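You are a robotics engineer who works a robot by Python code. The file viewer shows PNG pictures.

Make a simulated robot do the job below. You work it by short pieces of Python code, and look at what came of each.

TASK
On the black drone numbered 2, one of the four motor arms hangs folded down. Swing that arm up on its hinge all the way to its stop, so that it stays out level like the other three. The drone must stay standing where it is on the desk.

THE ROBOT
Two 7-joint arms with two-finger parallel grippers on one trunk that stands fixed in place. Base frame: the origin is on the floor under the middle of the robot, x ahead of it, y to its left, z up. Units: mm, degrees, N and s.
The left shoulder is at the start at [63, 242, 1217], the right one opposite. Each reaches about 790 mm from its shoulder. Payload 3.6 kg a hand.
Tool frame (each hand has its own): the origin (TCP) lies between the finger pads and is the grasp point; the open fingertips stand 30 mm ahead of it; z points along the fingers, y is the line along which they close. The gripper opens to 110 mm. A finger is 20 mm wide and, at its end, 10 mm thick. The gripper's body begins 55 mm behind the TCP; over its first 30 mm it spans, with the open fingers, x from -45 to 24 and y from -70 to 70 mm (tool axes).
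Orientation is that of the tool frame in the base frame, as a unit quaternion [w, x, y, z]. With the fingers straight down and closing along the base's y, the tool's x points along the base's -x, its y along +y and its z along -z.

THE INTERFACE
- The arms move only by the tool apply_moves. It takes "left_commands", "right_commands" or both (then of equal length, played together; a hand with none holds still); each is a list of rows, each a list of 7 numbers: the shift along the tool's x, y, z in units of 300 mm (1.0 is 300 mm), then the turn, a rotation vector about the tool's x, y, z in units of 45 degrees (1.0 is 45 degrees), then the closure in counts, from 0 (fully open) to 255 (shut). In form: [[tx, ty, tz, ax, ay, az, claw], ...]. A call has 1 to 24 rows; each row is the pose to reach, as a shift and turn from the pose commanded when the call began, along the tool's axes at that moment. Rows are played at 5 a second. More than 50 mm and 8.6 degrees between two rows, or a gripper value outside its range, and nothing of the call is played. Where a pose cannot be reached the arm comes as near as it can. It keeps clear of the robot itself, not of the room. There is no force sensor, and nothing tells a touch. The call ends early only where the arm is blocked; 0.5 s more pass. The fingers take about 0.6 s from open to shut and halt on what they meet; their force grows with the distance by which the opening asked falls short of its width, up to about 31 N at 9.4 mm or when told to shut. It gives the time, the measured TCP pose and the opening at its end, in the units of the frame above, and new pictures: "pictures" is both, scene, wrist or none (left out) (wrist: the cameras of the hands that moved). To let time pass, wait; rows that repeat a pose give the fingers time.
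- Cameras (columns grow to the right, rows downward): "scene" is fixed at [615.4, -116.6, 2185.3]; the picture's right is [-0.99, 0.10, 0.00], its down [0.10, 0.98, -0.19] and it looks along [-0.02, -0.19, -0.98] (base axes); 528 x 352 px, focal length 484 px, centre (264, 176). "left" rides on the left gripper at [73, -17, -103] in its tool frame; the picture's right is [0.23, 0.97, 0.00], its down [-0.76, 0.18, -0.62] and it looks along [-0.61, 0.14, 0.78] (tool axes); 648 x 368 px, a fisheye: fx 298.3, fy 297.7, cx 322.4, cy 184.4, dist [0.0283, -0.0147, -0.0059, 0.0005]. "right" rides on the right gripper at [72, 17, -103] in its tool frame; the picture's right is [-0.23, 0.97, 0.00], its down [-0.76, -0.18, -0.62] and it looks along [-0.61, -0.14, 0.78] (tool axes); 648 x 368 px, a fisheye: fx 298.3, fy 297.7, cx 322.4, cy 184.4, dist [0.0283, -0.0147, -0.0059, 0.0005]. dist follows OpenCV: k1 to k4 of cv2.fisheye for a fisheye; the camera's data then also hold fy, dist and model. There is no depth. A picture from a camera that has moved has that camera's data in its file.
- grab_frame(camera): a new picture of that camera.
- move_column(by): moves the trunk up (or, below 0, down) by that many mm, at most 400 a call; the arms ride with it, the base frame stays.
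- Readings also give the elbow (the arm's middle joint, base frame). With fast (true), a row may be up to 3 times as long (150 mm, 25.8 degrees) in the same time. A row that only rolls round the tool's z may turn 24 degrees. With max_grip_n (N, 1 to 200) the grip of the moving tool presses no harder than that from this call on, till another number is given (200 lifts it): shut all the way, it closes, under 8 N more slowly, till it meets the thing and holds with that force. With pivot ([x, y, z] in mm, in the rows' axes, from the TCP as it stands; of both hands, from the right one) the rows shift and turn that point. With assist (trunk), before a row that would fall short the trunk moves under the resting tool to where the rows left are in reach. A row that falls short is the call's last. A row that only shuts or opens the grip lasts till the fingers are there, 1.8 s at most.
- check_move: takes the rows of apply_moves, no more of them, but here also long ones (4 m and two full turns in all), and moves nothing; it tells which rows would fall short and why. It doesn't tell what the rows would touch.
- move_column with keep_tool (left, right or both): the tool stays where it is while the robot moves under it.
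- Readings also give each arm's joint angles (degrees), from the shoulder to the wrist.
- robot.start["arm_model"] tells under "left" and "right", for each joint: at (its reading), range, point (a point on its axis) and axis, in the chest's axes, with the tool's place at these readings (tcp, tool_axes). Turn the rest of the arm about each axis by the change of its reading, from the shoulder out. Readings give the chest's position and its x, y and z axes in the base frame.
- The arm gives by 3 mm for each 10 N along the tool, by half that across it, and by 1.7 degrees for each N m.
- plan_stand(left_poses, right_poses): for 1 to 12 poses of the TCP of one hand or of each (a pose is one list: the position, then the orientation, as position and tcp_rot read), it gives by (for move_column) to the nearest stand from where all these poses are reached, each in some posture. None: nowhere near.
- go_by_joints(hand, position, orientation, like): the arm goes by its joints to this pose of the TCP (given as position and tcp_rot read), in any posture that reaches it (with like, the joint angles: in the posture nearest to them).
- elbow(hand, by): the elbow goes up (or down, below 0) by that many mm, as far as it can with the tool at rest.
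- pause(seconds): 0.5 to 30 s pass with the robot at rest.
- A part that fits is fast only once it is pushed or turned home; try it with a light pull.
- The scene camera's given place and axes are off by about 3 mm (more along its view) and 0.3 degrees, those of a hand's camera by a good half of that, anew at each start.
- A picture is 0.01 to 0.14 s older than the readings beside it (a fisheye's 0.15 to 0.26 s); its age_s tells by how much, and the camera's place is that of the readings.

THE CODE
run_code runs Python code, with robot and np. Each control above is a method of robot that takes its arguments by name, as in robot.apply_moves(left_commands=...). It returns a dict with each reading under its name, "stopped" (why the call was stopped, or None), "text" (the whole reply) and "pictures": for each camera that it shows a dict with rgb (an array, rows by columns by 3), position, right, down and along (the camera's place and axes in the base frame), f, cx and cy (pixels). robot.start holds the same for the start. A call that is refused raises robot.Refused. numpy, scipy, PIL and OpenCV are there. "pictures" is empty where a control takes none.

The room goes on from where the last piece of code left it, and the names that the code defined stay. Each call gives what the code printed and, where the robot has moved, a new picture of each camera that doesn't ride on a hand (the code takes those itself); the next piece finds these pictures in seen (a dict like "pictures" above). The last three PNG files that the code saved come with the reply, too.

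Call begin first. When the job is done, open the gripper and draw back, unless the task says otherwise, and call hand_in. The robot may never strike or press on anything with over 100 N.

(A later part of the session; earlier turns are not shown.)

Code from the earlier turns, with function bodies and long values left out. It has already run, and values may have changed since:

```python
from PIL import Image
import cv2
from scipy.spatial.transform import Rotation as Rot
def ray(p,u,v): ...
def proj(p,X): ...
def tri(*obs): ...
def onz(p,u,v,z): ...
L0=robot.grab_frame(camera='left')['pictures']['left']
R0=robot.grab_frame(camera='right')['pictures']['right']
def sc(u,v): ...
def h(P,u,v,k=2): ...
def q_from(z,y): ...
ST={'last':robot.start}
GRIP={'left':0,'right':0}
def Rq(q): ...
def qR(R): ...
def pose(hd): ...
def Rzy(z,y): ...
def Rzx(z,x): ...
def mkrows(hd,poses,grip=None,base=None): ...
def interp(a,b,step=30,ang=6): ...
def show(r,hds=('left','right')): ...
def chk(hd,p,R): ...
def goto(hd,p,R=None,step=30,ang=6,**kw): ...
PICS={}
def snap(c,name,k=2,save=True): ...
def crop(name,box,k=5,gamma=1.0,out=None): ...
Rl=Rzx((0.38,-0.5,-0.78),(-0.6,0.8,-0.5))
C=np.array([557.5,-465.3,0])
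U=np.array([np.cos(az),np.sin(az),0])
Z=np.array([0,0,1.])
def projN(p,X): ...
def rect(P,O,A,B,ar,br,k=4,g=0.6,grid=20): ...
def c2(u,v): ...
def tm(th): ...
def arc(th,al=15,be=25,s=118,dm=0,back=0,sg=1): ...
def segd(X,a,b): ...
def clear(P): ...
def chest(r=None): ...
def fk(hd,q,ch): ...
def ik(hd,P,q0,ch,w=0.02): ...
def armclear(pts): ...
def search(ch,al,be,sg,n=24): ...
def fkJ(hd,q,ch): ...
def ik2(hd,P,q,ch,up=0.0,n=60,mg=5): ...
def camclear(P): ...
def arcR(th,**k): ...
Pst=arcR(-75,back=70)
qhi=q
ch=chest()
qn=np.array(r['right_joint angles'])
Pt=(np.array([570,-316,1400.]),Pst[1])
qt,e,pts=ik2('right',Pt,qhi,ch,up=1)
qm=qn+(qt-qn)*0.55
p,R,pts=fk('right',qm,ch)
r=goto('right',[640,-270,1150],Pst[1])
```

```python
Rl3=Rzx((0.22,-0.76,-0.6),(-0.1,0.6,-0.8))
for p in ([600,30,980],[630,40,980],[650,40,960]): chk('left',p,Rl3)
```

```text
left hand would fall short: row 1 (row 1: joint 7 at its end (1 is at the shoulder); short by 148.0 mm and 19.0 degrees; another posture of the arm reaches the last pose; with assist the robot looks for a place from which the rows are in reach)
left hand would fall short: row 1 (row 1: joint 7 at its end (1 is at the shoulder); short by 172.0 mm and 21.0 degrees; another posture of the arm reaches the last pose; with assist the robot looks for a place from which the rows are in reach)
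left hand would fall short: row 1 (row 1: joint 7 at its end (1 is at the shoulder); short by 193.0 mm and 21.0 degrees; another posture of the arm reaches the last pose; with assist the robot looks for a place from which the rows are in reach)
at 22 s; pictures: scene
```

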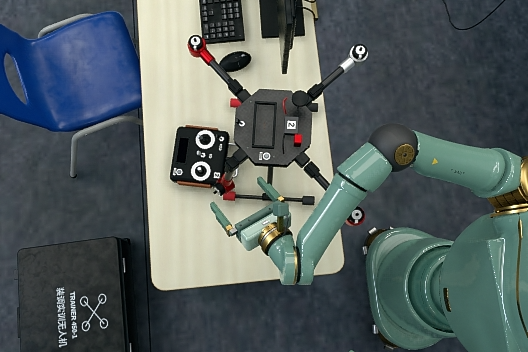

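```python
pl,Rcur=pose('left')
Rl4=Rzx((0.2,-0.96,0.2),(0,0,1))
for sgn in (1,-1):
    mid=Rcur*Rot.from_euler('z',sgn*90,degrees=True); mid2=Rcur*Rot.from_euler('z',sgn*170,degrees=True)
    print(sgn,robot.check_move(left_commands=mkrows('left',[(pl,mid),(pl,mid2),(np.array([620,30,960.]),Rl4)]))['text'])
```

```text
1 left hand would fall short: row 1, 2, 3 (row 1: joint 3, 7 at its end (1 is at the shoulder); short by 1.0 mm and 74.0 degrees; another posture of the arm reaches the last pose; with assist the robot looks for a place from which the rows are in reach)
-1 every row is in reach
at 22 s; pictures: scene
```

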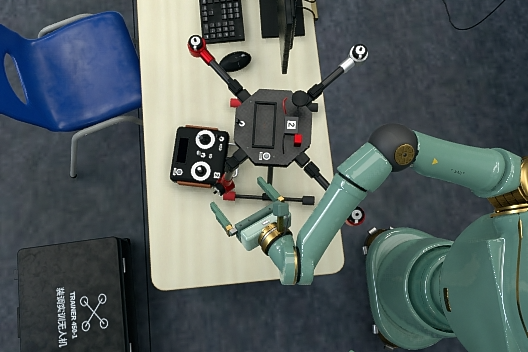

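```python
print(tri(h(L0,860,100),h(R0,1037,27)))
print(tri(h(L0,807,372),h(R0,1063,287)))
for u,v in ((1000,205),(1150,370),(1285,570),(1112,730)):
    o,d=ray(*h(L0,u,v)); print(o,d.round(2).tolist(),[ (o+d*(yy-o[1])/d[1]).round() for yy in (450,600)])
```

```text
(array([418.6, 468.5,  73.5]), [2.2, 2.2])
(array([1160.6,  641.4,   41.5]), [0.5, 0.5])
[ 274.1  -31.9 1312.8] [0.16, 0.6, -0.78] [array([403., 450., 687.]), array([443., 600., 492.])]
[ 274.1  -31.9 1312.8] [0.24, 0.82, -0.52] [array([ 412.,  450., 1004.]), array([456., 600., 908.])]
[ 274.1  -31.9 1312.8] [0.27, 0.95, -0.17] [array([ 412.,  450., 1225.]), array([ 455.,  600., 1198.])]
[ 274.1  -31.9 1312.8] [0.57, 0.81, -0.12] [array([ 615.,  450., 1241.]), array([ 722.,  600., 1219.])]
at 22 s; pictures: none, as the robot has not moved
```

```python
r=goto('left',[530,0,1080],Rcur)
r=goto('left',[530,0,1080],Rcur*Rot.from_euler('z',-90,degrees=True),ang=8)
r=goto('left',[530,0,1080],Rcur*Rot.from_euler('z',-170,degrees=True),ang=8)
a=pose('left'); q=np.array(r['left_joint angles'])
for P in interp(a,(np.array([620,10,960.]),Rl4),40,12):
    q,e,pts=ik2('left',P,q,chest()); print(q.round(),round(e),pts[3].round(),pts[5].round())
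```

```text
t 23.7 stopped None
left [530.4, 0.5, 1079.4] z [0.46, -0.5, -0.73] x [-0.41, 0.62, -0.67] open 109.8 elbow [346.5, 363.5, 1256.1] q [111.8, 28.8, -101.5, 107.9, -122.4, 54.7, -158.4]
chest [50.8, 0.8, 1195.2] [0.9901, 0.0, -0.1402] [-309.0, 454.0]
t 26.5 stopped None
left [530.5, -1.4, 1080.9] z [0.46, -0.49, -0.74] x [-0.78, -0.61, -0.09] open 109.8 elbow [357.9, 368.4, 1193.0] q [97.9, 29.0, -84.6, 107.8, -132.5, 70.3, -78.8]
chest [51.1, 0.4, 1195.2] [0.9901, 0.0, -0.1405] [-309.0, 454.0]
t 29.0 stopped None
left [529.0, 0.5, 1078.6] z [0.46, -0.5, -0.73] x [0.27, -0.71, 0.65] open 109.8 elbow [354.6, 362.4, 1131.9] q [84.2, 26.8, -68.5, 108.1, -143.2, 83.9, -10.1]
chest [51.0, 0.5, 1195.2] [0.9901, 0.0, -0.1405] [-309.0, 454.0]
[  74.   29.  -63.  106. -139.   69.  -14.] 0 [ 336.  372. 1089.] [ 459.  125. 1176.]
[  65.   30.  -58.  102. -128.   55.  -23.] 0 [ 316.  376. 1052.] [ 480.  150. 1130.]
[  59.   29.  -54.   94. -109.   43.  -42.] 0 [ 302.  371. 1025.] [ 502.  170. 1081.]
[ 53.  24. -47.  83. -85.  43. -72.] 0 [291. 348. 996.] [ 527.  184. 1028.]
[  49.   16.  -39.   67.  -71.   55. -101.] 0 [289. 309. 978.] [554. 192. 975.]
[  54.    7.  -35.   42.  -64.   75. -127.] 0 [310. 263. 992.] [582. 192. 922.]
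at 29 s; pictures: scene
```

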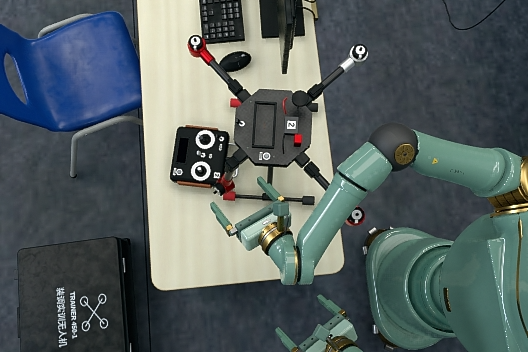

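```python
r=goto('left',[620,20,950],Rl4)
GRIP['right']=110
r=robot.apply_moves(right_commands=[[0,0,0,0,0,0,110]]*2); ST['last']=r; show(r)
snap('left','L4'); snap('right','R4',save=False)
Image.fromarray(np.hstack([rect(PICS[n],C,U,Z,(70,270),(770,1050)) for n in ['L4','R3']])).save('rect.png')
```

```text
t 31.7 stopped None
left [619.3, 19.5, 949.5] z [0.19, -0.96, 0.2] x [-0.04, 0.19, 0.98] open 109.8 elbow [309.8, 264.1, 995.5] q [54.1, 6.9, -34.7, 38.9, -65.3, 78.7, -129.9]
chest [50.8, 0.5, 1195.2] [0.9901, 0.0, -0.1403] [-309.0, 454.0]
t 33.5 stopped None
left [621.2, 20.8, 949.4] z [0.19, -0.96, 0.2] x [-0.04, 0.19, 0.98] open 109.8 elbow [309.8, 264.1, 995.5] q [54.1, 7.0, -34.8, 38.9, -65.3, 78.7, -129.7]
right [641.9, -269.3, 1150.9] z [0.49, -0.76, -0.42] x [-0.01, -0.49, 0.87] open 62.4 elbow [349.0, -317.6, 1309.9] q [123.7, 18.9, -124.2, 81.2, 99.0, -119.5, -9.1]
chest [51.0, 0.4, 1195.2] [0.9901, 0.0, -0.1405] [-309.0, 454.0]
at 33 s; pictures: scene, L4.png, rect.png
```

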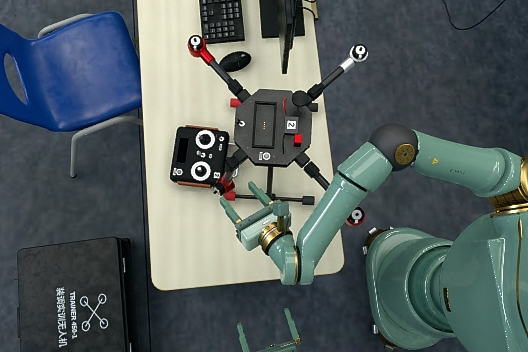

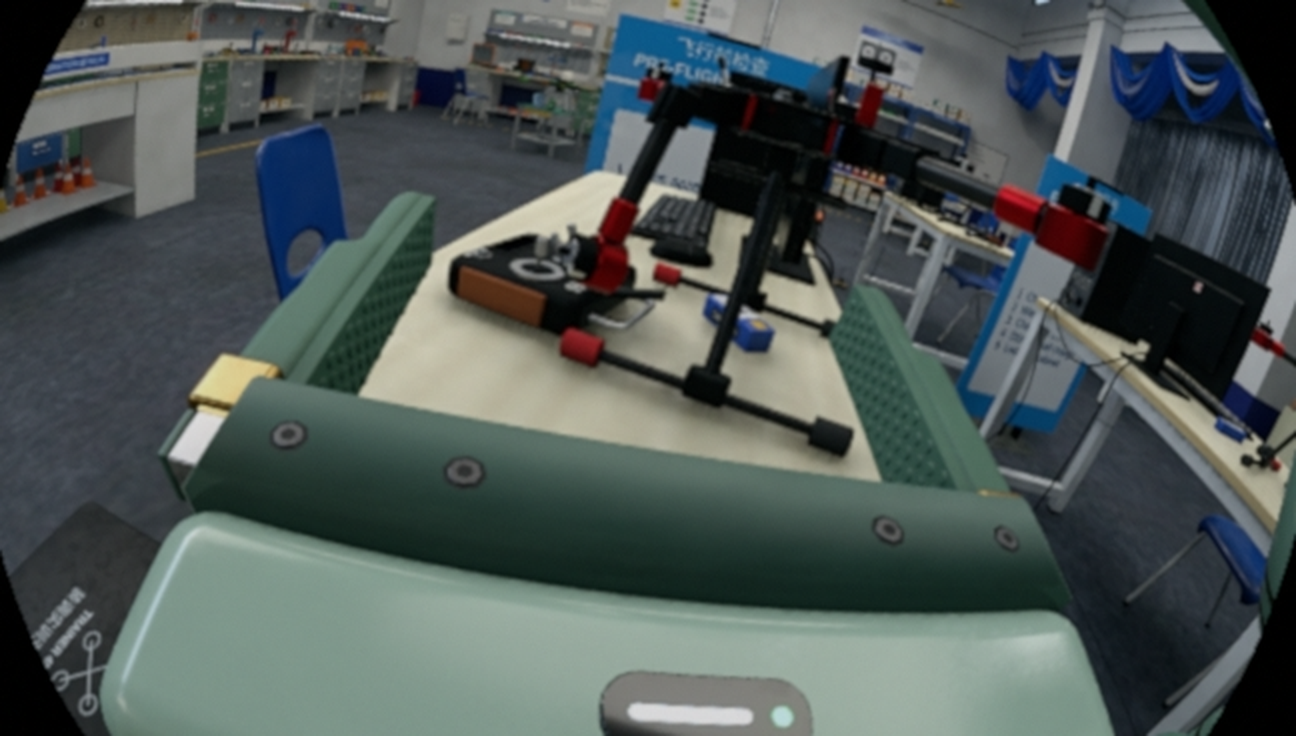

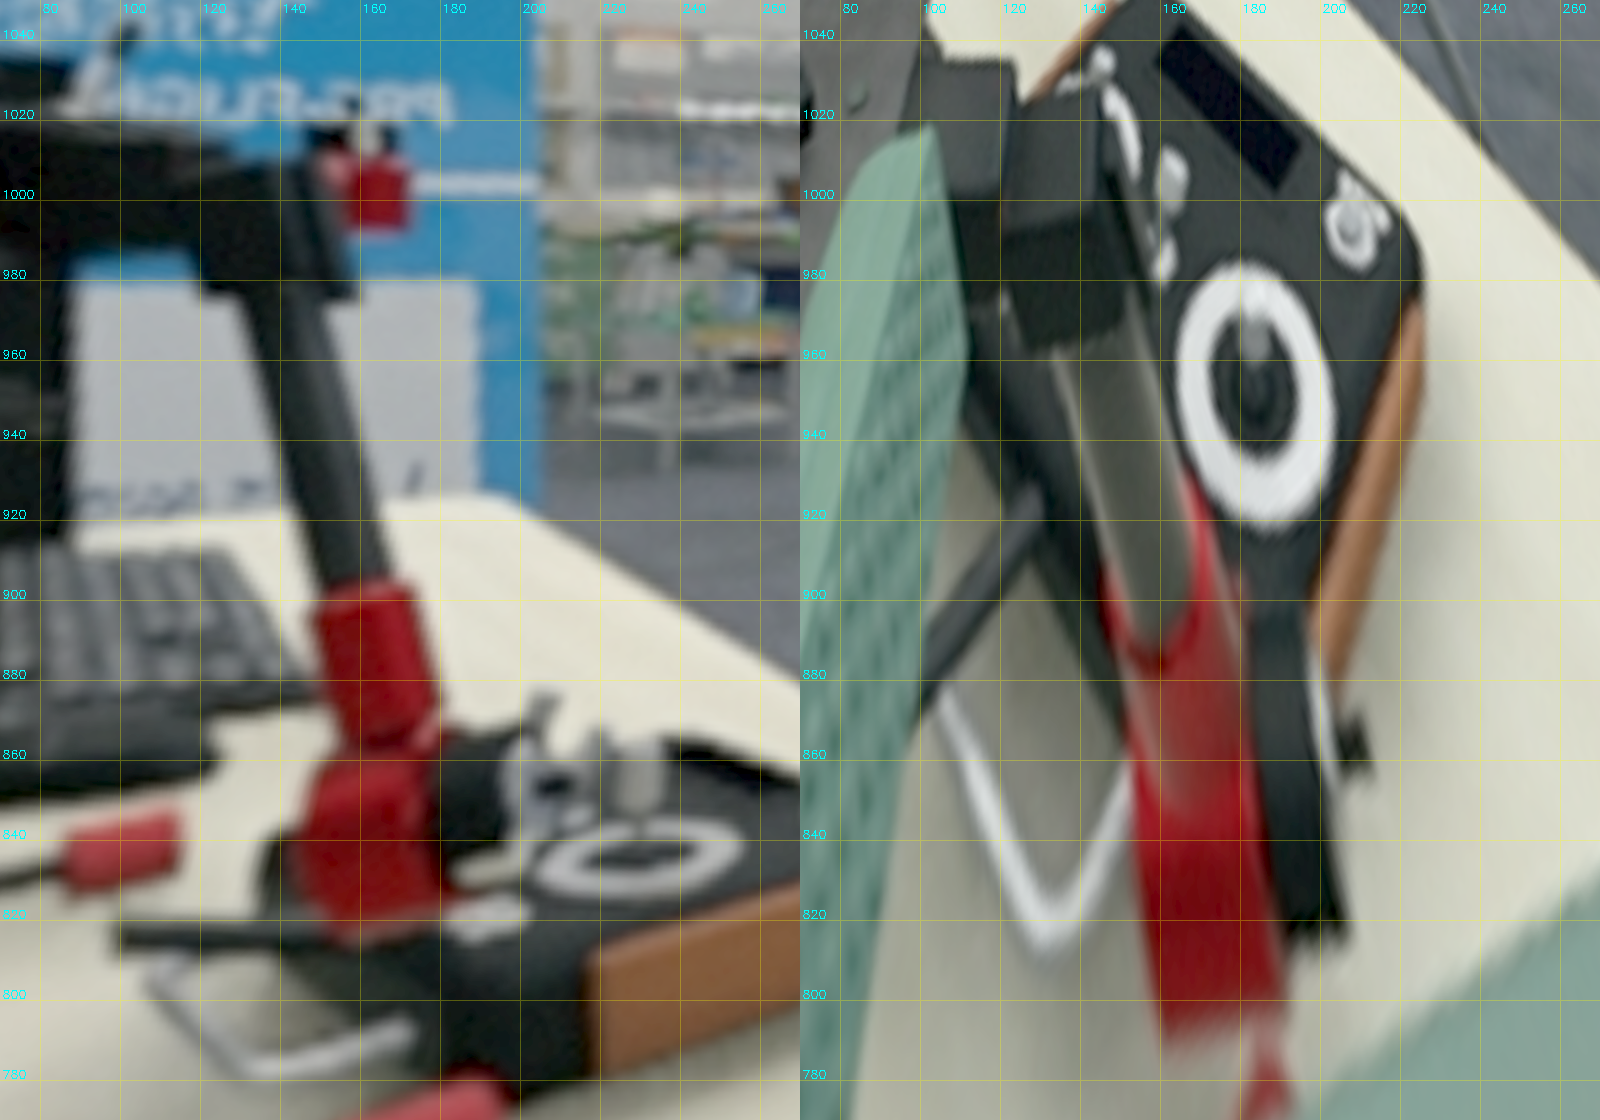

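```python
H=C+132*U+999*Z
def rc():
    r=ST['last']; pts=fk('right',r['right_joint angles'],chest())[2]; print('armclear',round(armclear(pts)),{k:round(v) for k,v in clear(pose('right')).items()},'cam',round(camclear(pose('right'))))
Ppre=arcR(-75,back=100); print(Ppre[0])
r=goto('right',[Ppre[0][0],Ppre[0][1]+10,1060],Ppre[1],step=20); rc()
r=robot.elbow(hand='right',by=40); ST['last']=r; show(r,['right']); rc()
r=goto('right',[Ppre[0][0],Ppre[0][1]+5,990],Ppre[1],step=20); rc()
snap('left','L5'); snap('right','R5')
```

```text
[ 639.7 -293.1  926.9]
t 34.8 stopped None
right [639.0, -284.7, 1059.9] z [0.49, -0.76, -0.42] x [-0.02, -0.49, 0.87] open 62.4 elbow [361.9, -333.5, 1252.1] q [113.2, 21.5, -124.1, 83.1, 89.9, -118.0, -2.2]
chest [51.1, 0.5, 1195.4] [0.9901, 0.0, -0.1404] [-309.0, 454.0]
armclear 161 {'leg': 166, 'NL': 109, 'block': 153} cam 184
t 35.9 stopped None
right [637.8, -283.9, 1061.2] z [0.5, -0.76, -0.42] x [-0.02, -0.49, 0.87] open 62.4 elbow [361.8, -295.0, 1298.3] q [121.4, 13.8, -140.3, 82.8, 95.3, -103.5, -2.9]
chest [49.1, 0.1, 1197.4] [0.9905, 0.0, -0.1378] [-309.0, 454.0]
armclear 174 {'leg': 167, 'NL': 109, 'block': 155} cam 186
t 37.1 stopped None
right [641.4, -288.6, 985.2] z [0.49, -0.77, -0.42] x [-0.02, -0.49, 0.87] open 62.4 elbow [373.1, -318.6, 1211.6] q [105.5, 18.6, -127.8, 77.5, 84.3, -111.9, -0.1]
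chest [51.4, 0.1, 1195.4] [0.9901, 0.0, -0.1407] [-309.0, 454.0]
armclear 117 {'leg': 126, 'NL': 87, 'block': 123} cam 129
at 37 s; pictures: scene, L5.png, R5.png
```

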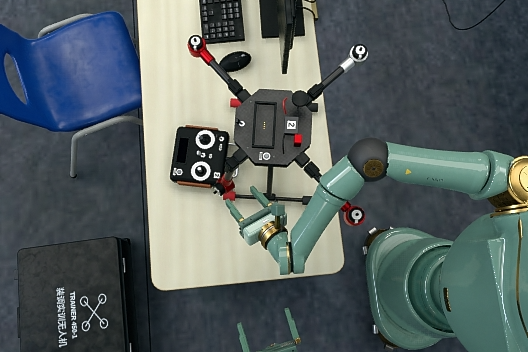

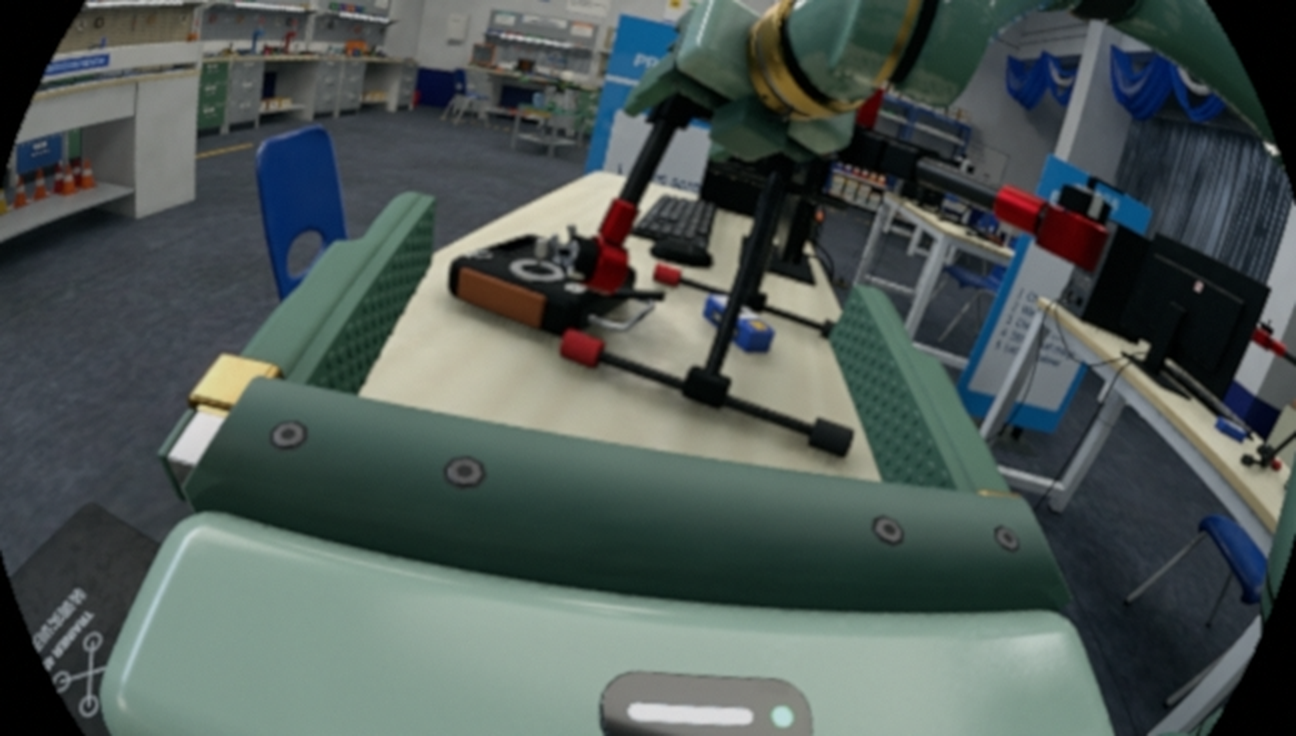

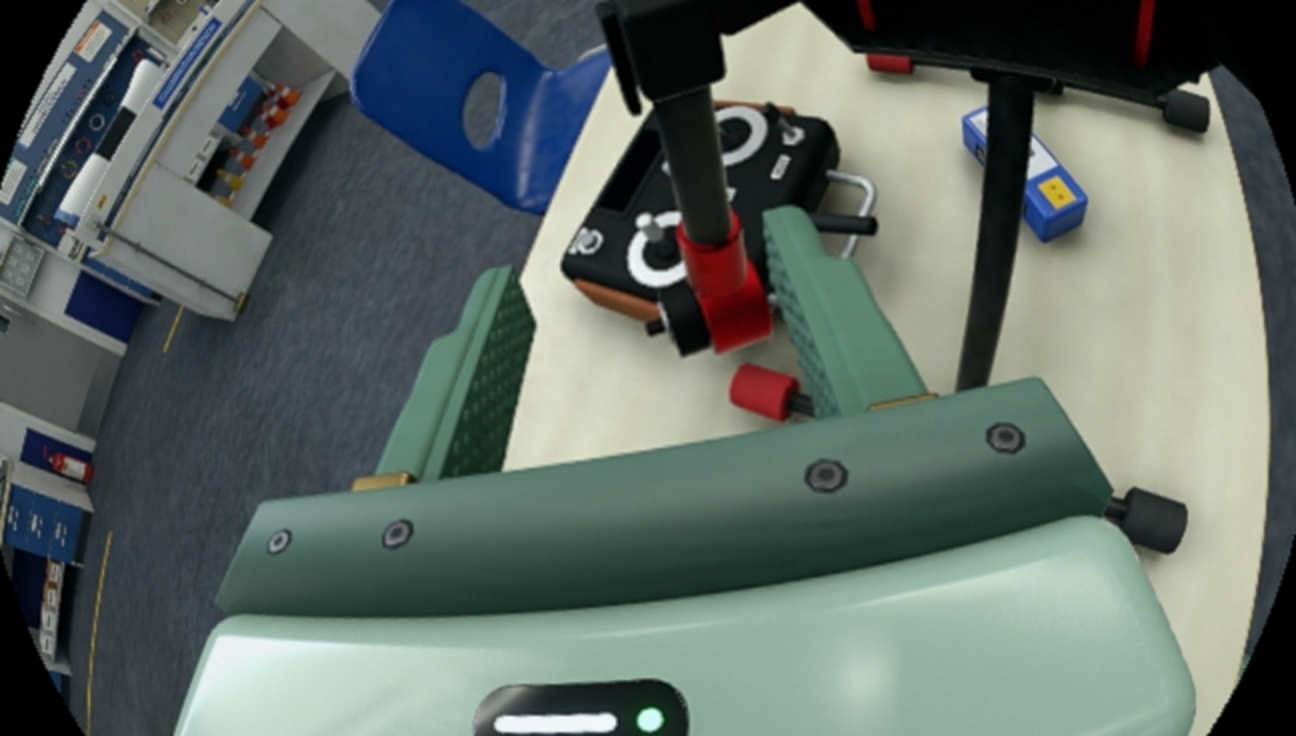

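```python
P=arcR(-75,back=75)
r=goto('right',Ppre[0]+[0,0,10],Ppre[1],step=15); rc()
r=robot.elbow(hand='right',by=30); ST['last']=r; show(r,['right']); rc()
r=goto('right',P[0],P[1],step=10); rc()
snap('left','L6'); snap('right','R6')
Image.fromarray(np.hstack([rect(PICS[n],C,U,Z,(70,270),(770,1050)) for n in ['R5','R6']])).save('rect.png')
```

```text
t 38.2 stopped None
right [640.4, -293.0, 941.3] z [0.49, -0.76, -0.42] x [-0.02, -0.49, 0.87] open 62.4 elbow [375.5, -320.6, 1172.3] q [96.9, 19.4, -123.2, 73.4, 76.6, -111.3, -0.5]
chest [51.2, -0.7, 1195.4] [0.9902, 0.0, -0.1399] [-309.0, 454.0]
armclear 83 {'leg': 105, 'NL': 86, 'block': 117} cam 102
t 39.2 stopped None
right [640.3, -292.9, 941.1] z [0.49, -0.76, -0.42] x [-0.02, -0.49, 0.87] open 62.4 elbow [380.6, -297.7, 1202.0] q [103.0, 14.1, -136.8, 73.1, 83.0, -102.3, 1.3]
chest [49.3, -0.7, 1197.0] [0.9904, 0.0, -0.1383] [-309.0, 454.0]
armclear 93 {'leg': 105, 'NL': 86, 'block': 118} cam 102
t 40.5 stopped None
right [652.6, -312.0, 916.3] z [0.49, -0.76, -0.42] x [-0.02, -0.49, 0.87] open 62.4 elbow [375.1, -310.0, 1169.2] q [97.0, 16.9, -131.4, 67.7, 75.7, -100.8, -2.9]
chest [50.3, 0.7, 1195.5] [0.9902, 0.0, -0.1398] [-309.0, 454.0]
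armclear 79 {'leg': 77, 'NL': 93, 'block': 101} cam 79
at 40 s; pictures: scene, L6.png, R6.png, rect.png
```

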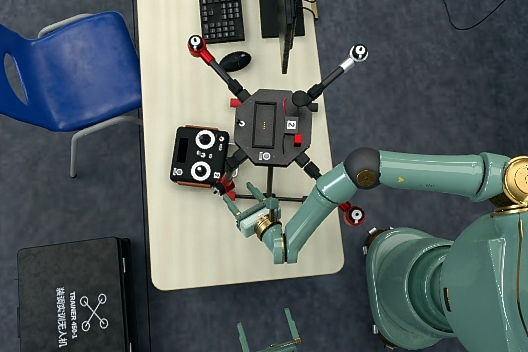

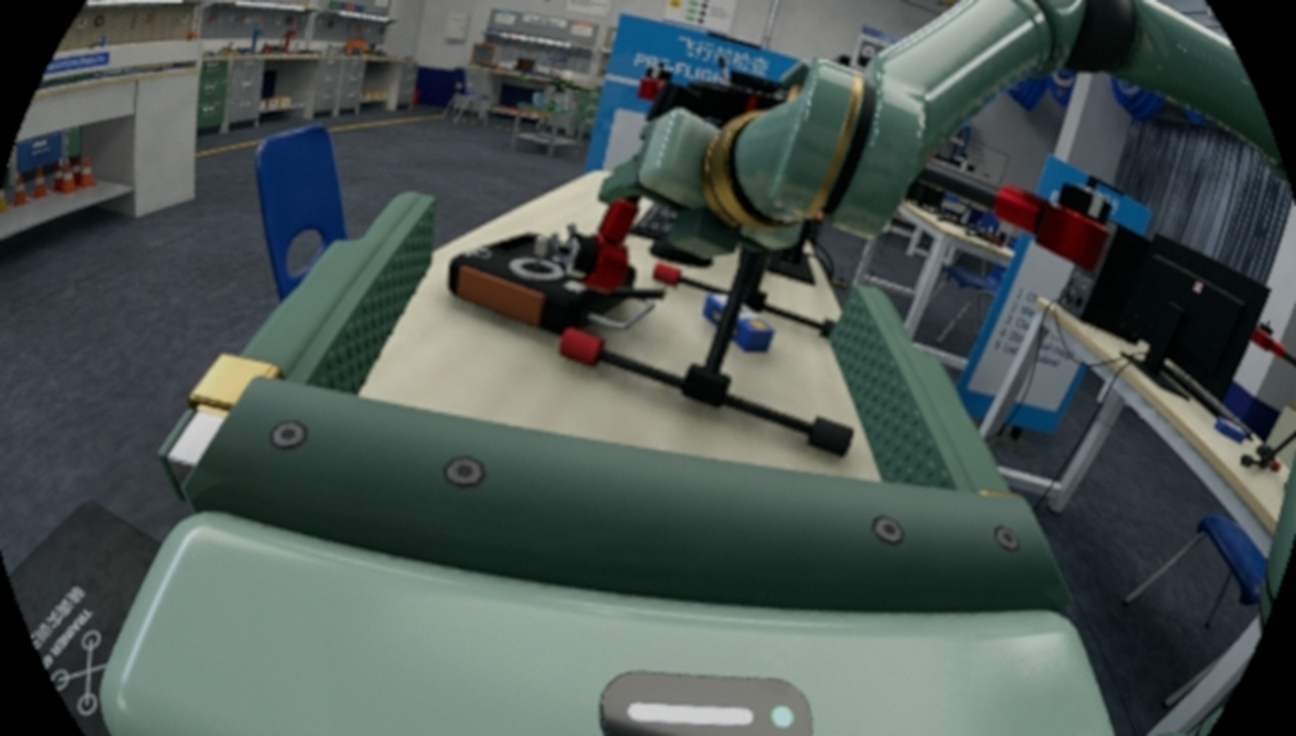

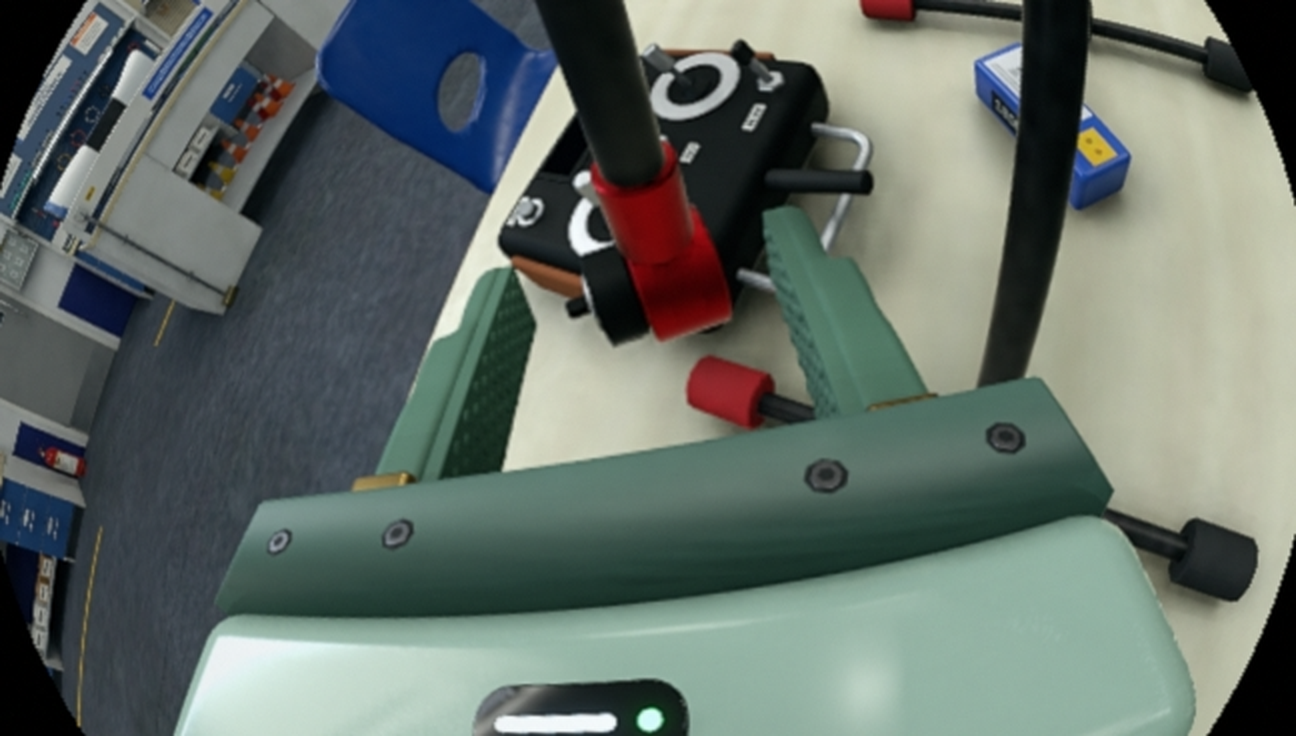

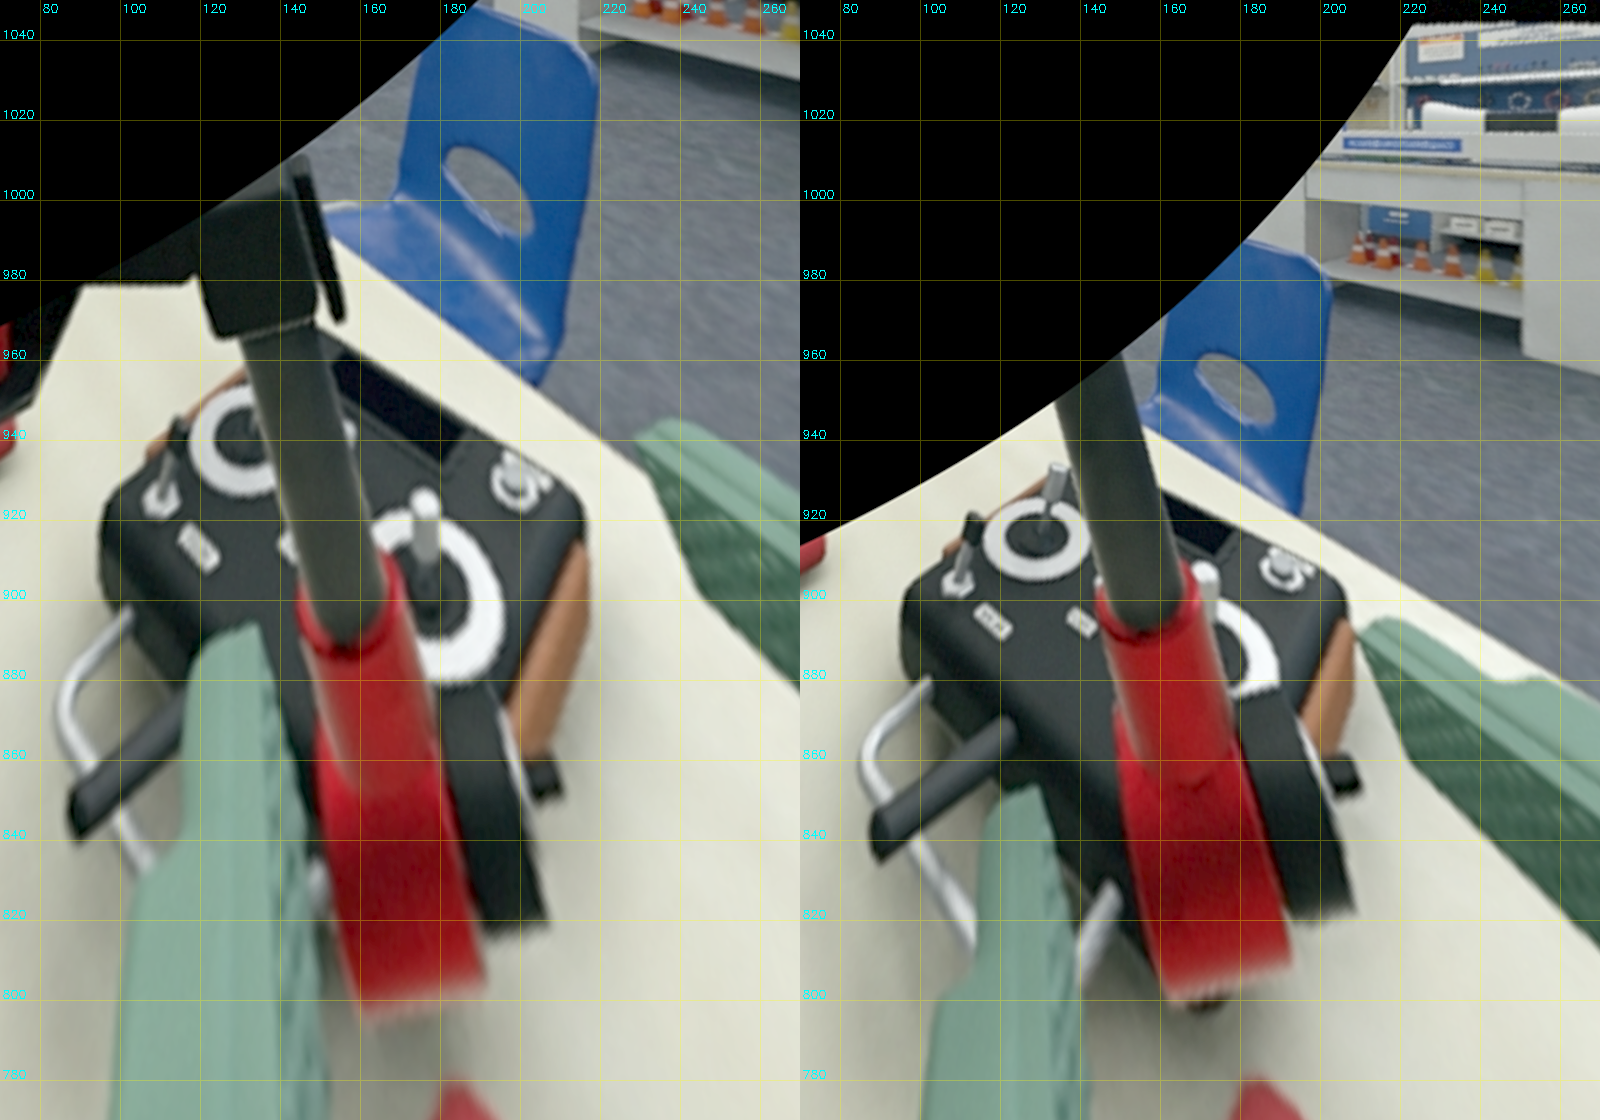

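```python
def dronecheck(name,ref='L4'):
    # image shift of parts of the drone in the fixed left camera
    out={}
    g=lambda n: cv2.cvtColor(PICS[n]['rgb'],cv2.COLOR_RGB2GRAY).astype(np.float32)
    a,b=g(ref),g(name)
    for k,(u,v,w) in dict(footF=(291,174,14),footR=(415,218,14),T=(354,192,14),motorNL=(535,112,20),desk=(230,140,14),bg=(130,40,25)).items():
        t=a[v-w:v+w,u-w:u+w]; s=b[v-w-8:v+w+8,u-w-8:u+w+8]
        t=cv2.resize(t,None,fx=5,fy=5,interpolation=cv2.INTER_CUBIC); s=cv2.resize(s,None,fx=5,fy=5,interpolation=cv2.INTER_CUBIC)
        m=cv2.matchTemplate(s,t,cv2.TM_CCOEFF_NORMED); _,mx,_,l=cv2.minMaxLoc(m); out[k]=(round(l[0]/5-8,1),round(l[1]/5-8,1),round(mx,2))
    print(out)
P=arcR(-75,back=40); r=goto('right',P[0],P[1],step=8); rc()
r=robot.elbow(hand='right',by=20); ST['last']=r; show(r,['right']); rc()
snap('left','L7'); snap('right','R7'); dronecheck('L7')
```

```text
t 41.8 stopped None
right [667.9, -338.2, 901.6] z [0.49, -0.77, -0.42] x [-0.02, -0.48, 0.87] open 62.4 elbow [370.5, -320.6, 1139.5] q [91.2, 19.2, -124.4, 60.2, 67.1, -97.2, -10.3]
chest [51.7, 0.1, 1194.3] [0.99, 0.0, -0.1408] [-309.0, 454.0]
armclear 67 {'leg': 48, 'NL': 96, 'block': 81} cam 55
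t 42.6 stopped None
right [668.1, -337.9, 901.3] z [0.49, -0.77, -0.41] x [-0.02, -0.48, 0.88] open 62.4 elbow [374.9, -307.5, 1154.7] q [94.6, 16.3, -133.7, 60.0, 72.4, -92.8, -8.3]
chest [51.9, 0.9, 1195.8] [0.9901, 0.0, -0.1402] [-309.0, 454.0]
armclear 78 {'leg': 48, 'NL': 97, 'block': 81} cam 55
{'footF': (-0.2, 0.6, 0.99), 'footR': (-0.4, 0.4, 1.0), 'T': (-0.4, 0.4, 1.0), 'motorNL': (-0.4, 0.0, 0.95), 'desk': (-0.2, 0.4, 1.0), 'bg': (-0.2, 0.4, 0.99)}
at 43 s; pictures: scene, L7.png, R7.png
```

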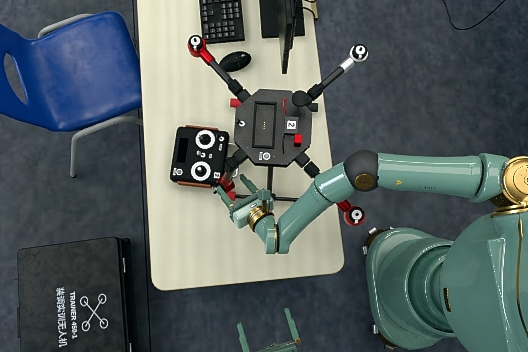

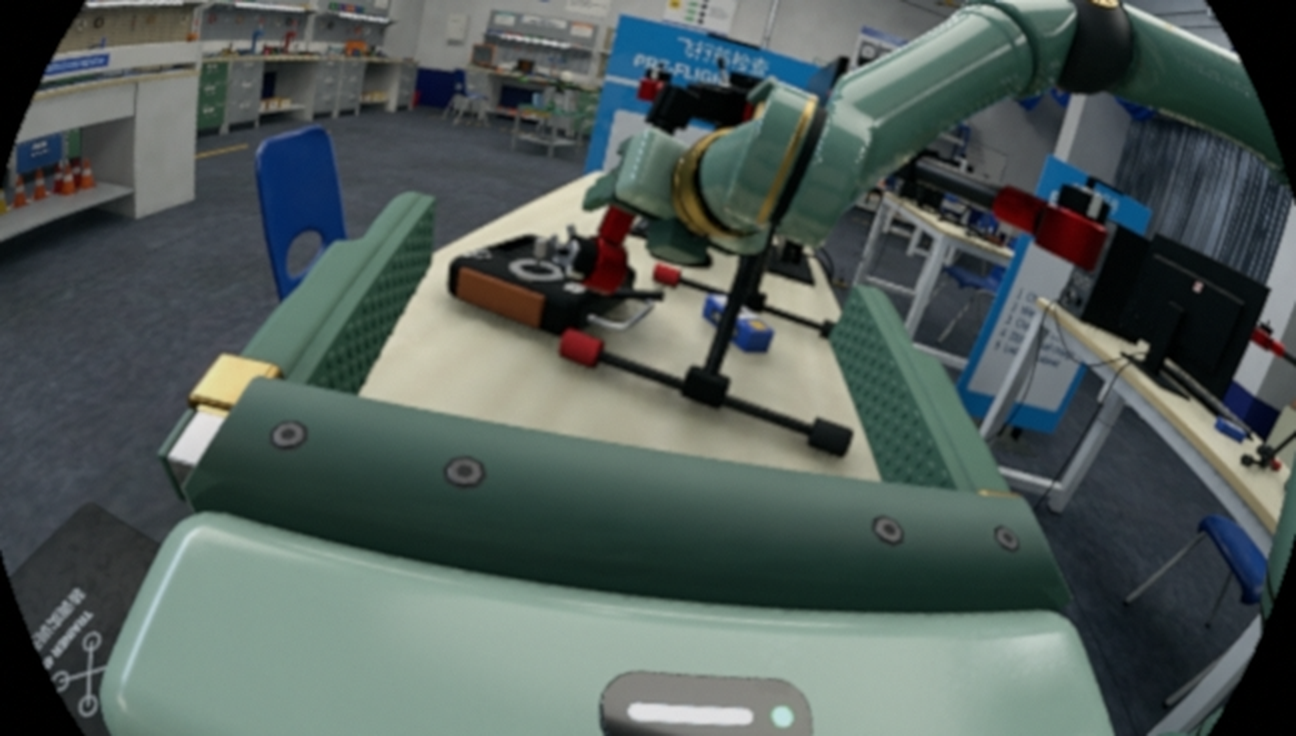

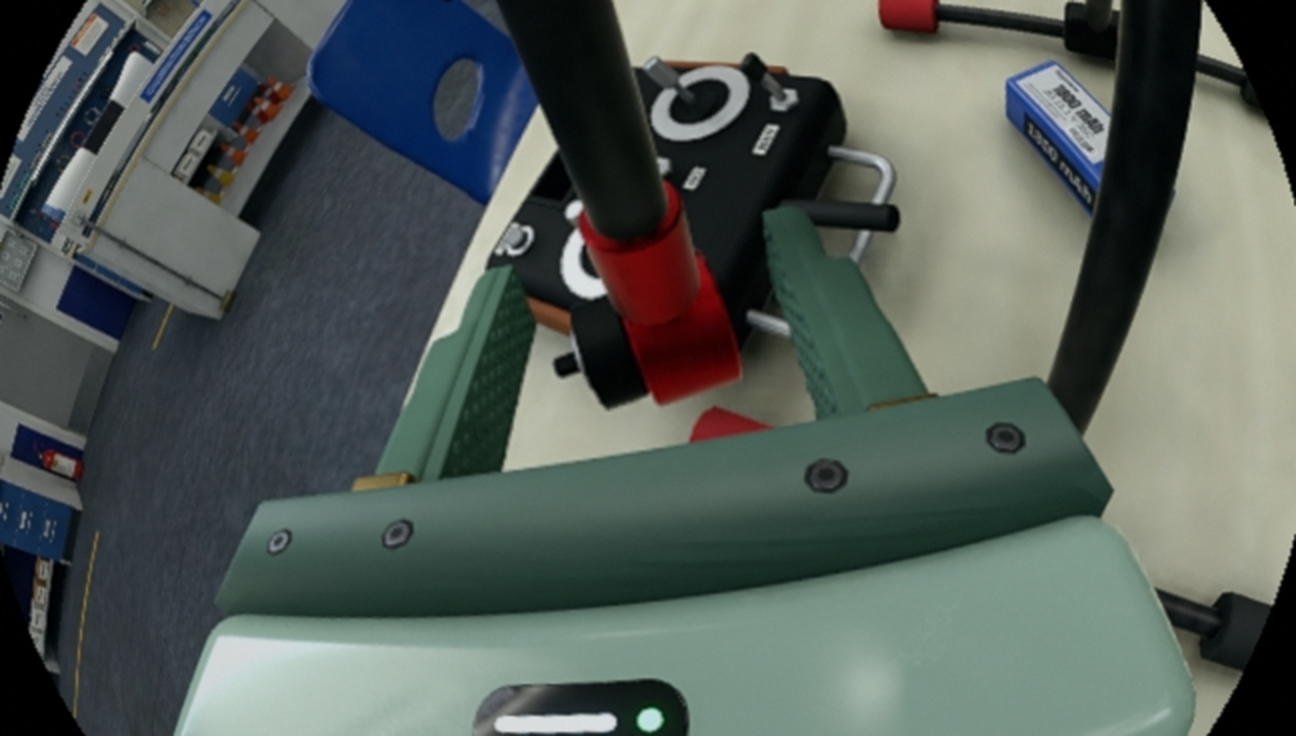

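```python
P=arcR(-75.5,back=8); r=goto('right',P[0],P[1],step=6); rc()
GRIP['right']=170
r=robot.apply_moves(right_commands=[[0,0,0,0,0,0,140],[0,0,0,0,0,0,170],[0,0,0,0,0,0,170]],max_grip_n=8); ST['last']=r; show(r,['right'])
print(P[0])
snap('left','L8'); snap('right','R8'); dronecheck('L8')
```

```text
t 44.3 stopped None
right [685.0, -364.9, 887.7] z [0.49, -0.77, -0.42] x [-0.02, -0.48, 0.87] open 62.4 elbow [367.9, -317.0, 1122.6] q [87.9, 18.4, -123.2, 50.9, 62.5, -89.0, -17.0]
chest [51.9, -0.0, 1193.5] [0.9899, 0.0, -0.1416] [-309.0, 454.0]
armclear 55 {'leg': 29, 'NL': 97, 'block': 68} cam 32
t 46.9 stopped None
right [685.2, -364.9, 887.6] z [0.49, -0.76, -0.42] x [-0.01, -0.48, 0.88] open 38.5 elbow [365.2, -317.6, 1122.0] q [88.0, 18.6, -123.2, 51.2, 62.3, -88.7, -17.5]
chest [51.8, 0.1, 1193.5] [0.9899, 0.0, -0.1415] [-309.0, 454.0]
[ 684.1 -364.   888.1]
{'footF': (0.0, 0.2, 0.99), 'footR': (-0.2, 0.0, 1.0), 'T': (-0.2, 0.0, 1.0), 'motorNL': (-0.2, 0.0, 0.97), 'desk': (-0.2, 0.0, 1.0), 'bg': (0.0, 0.0, 1.0)}
at 47 s; pictures: scene, L8.png, R8.png
```

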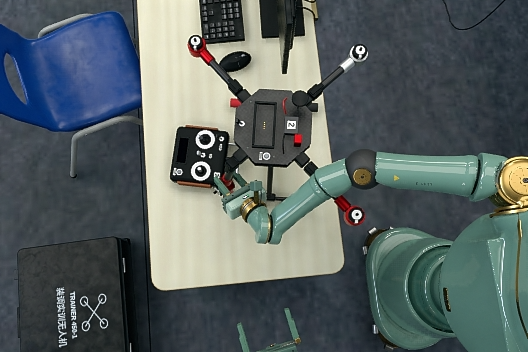

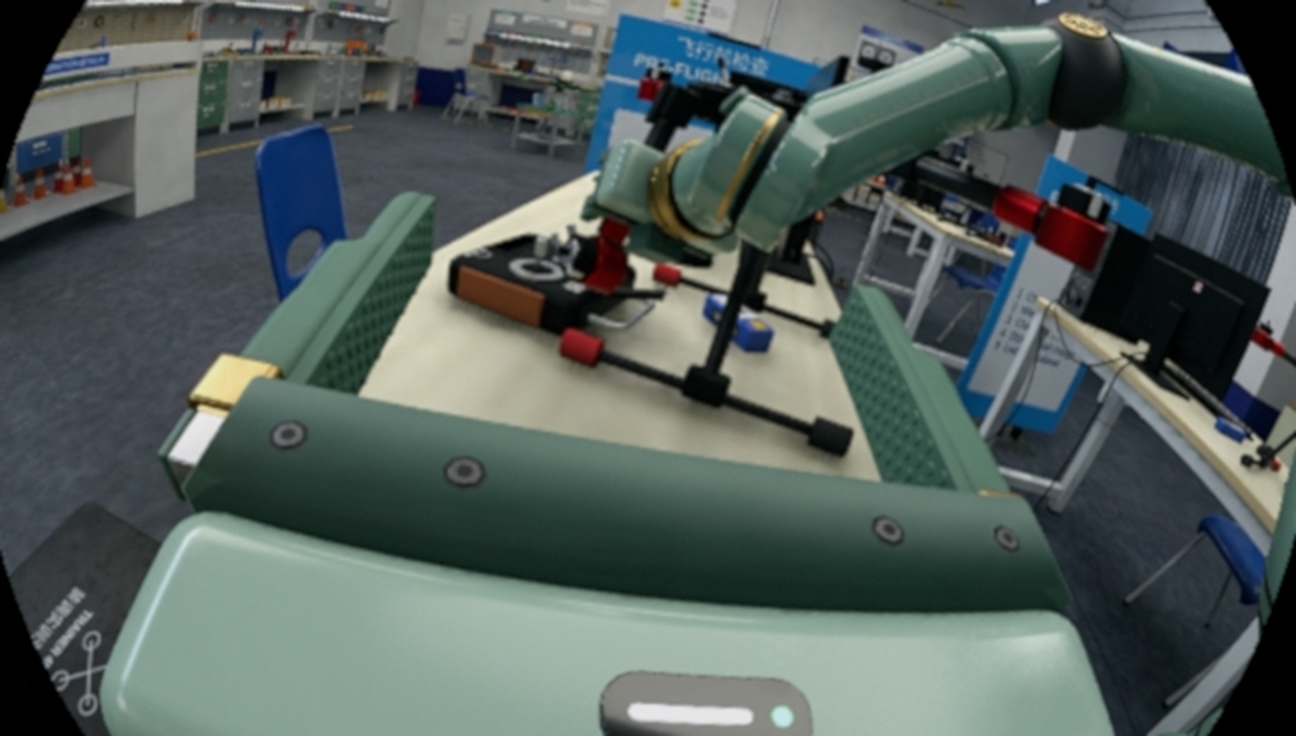

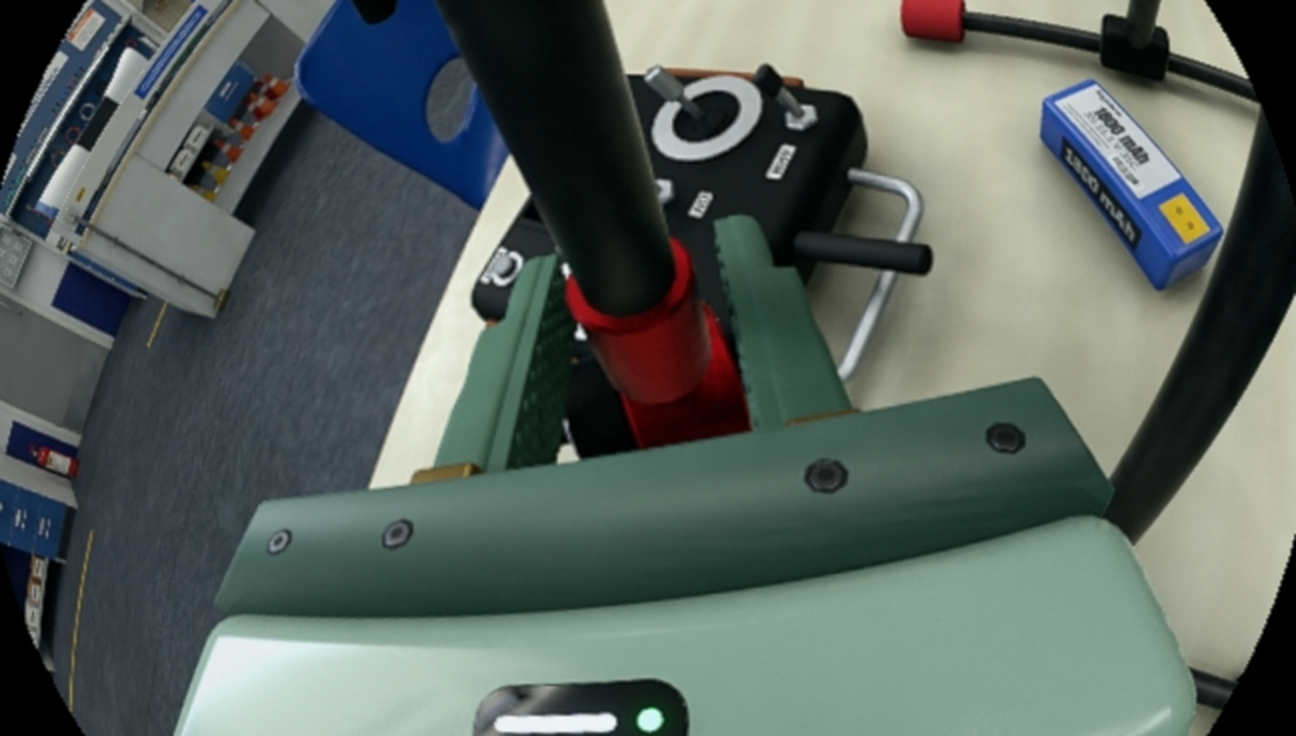

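```python
r=robot.elbow(hand='right',by=15); ST['last']=r; rc()
CUR=dict(th=-75.5,dm=0)
def swing(th,dm=7,dth=1.5,back=8,**kw):
    n=max(2,int(np.ceil(max(abs(th-CUR['th'])/dth,abs(dm-CUR['dm'])/2))))
    ps=[arcR(CUR['th']+(th-CUR['th'])*i/n,dm=CUR['dm']+(dm-CUR['dm'])*i/n,back=back) for i in range(1,n+1)]
    for i in range(0,n,24):
        r=robot.apply_moves(right_commands=mkrows('right',ps[i:i+24]),**kw); ST['last']=r
        if r['stopped'] or 'reach' in r['text']: print(r['text']); break
    CUR.update(th=th,dm=dm); show(r,['right']); print('err',pose('right')[0]-ps[-1][0]); rc(); return r
swing(-75.5,6,max_grip_n=200)
swing(-66,7,dth=1)
snap('left','L9'); snap('right','R9'); dronecheck('L9')
```

```text
armclear 59 {'leg': 28, 'NL': 95, 'block': 68} cam 32
t 48.9 stopped None
right [688.8, -361.1, 889.9] z [0.49, -0.77, -0.42] x [-0.02, -0.49, 0.87] open 36.6 elbow [365.6, -310.1, 1123.2] q [87.4, 16.9, -123.5, 48.2, 63.3, -87.6, -18.3]
chest [50.9, 0.4, 1197.5] [0.9903, -0.0001, -0.1388] [-309.0, 454.0]
err [-0.  -0.5  0.3]
armclear 60 {'leg': 35, 'NL': 102, 'block': 68} cam 36
t 51.2 stopped None
right [701.4, -350.8, 896.5] z [0.54, -0.73, -0.43] x [-0.12, -0.57, 0.82] open 36.7 elbow [367.4, -312.9, 1126.3] q [87.8, 16.8, -122.2, 47.9, 60.0, -83.8, -12.8]
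chest [51.1, 0.1, 1197.5] [0.9903, 0.0, -0.139] [-309.0, 454.0]
err [-2.3 -1.1 -0.9]
armclear 65 {'leg': 46, 'NL': 104, 'block': 69} cam 37
{'footF': (-8.0, -0.4, 0.88), 'footR': (-7.6, 1.0, 0.99), 'T': (-8.0, 0.0, 0.97), 'motorNL': (-5.2, -2.6, 0.88), 'desk': (-0.2, 0.0, 1.0), 'bg': (0.0, 0.0, 1.0)}
at 51 s; pictures: scene, L9.png, R9.png
```

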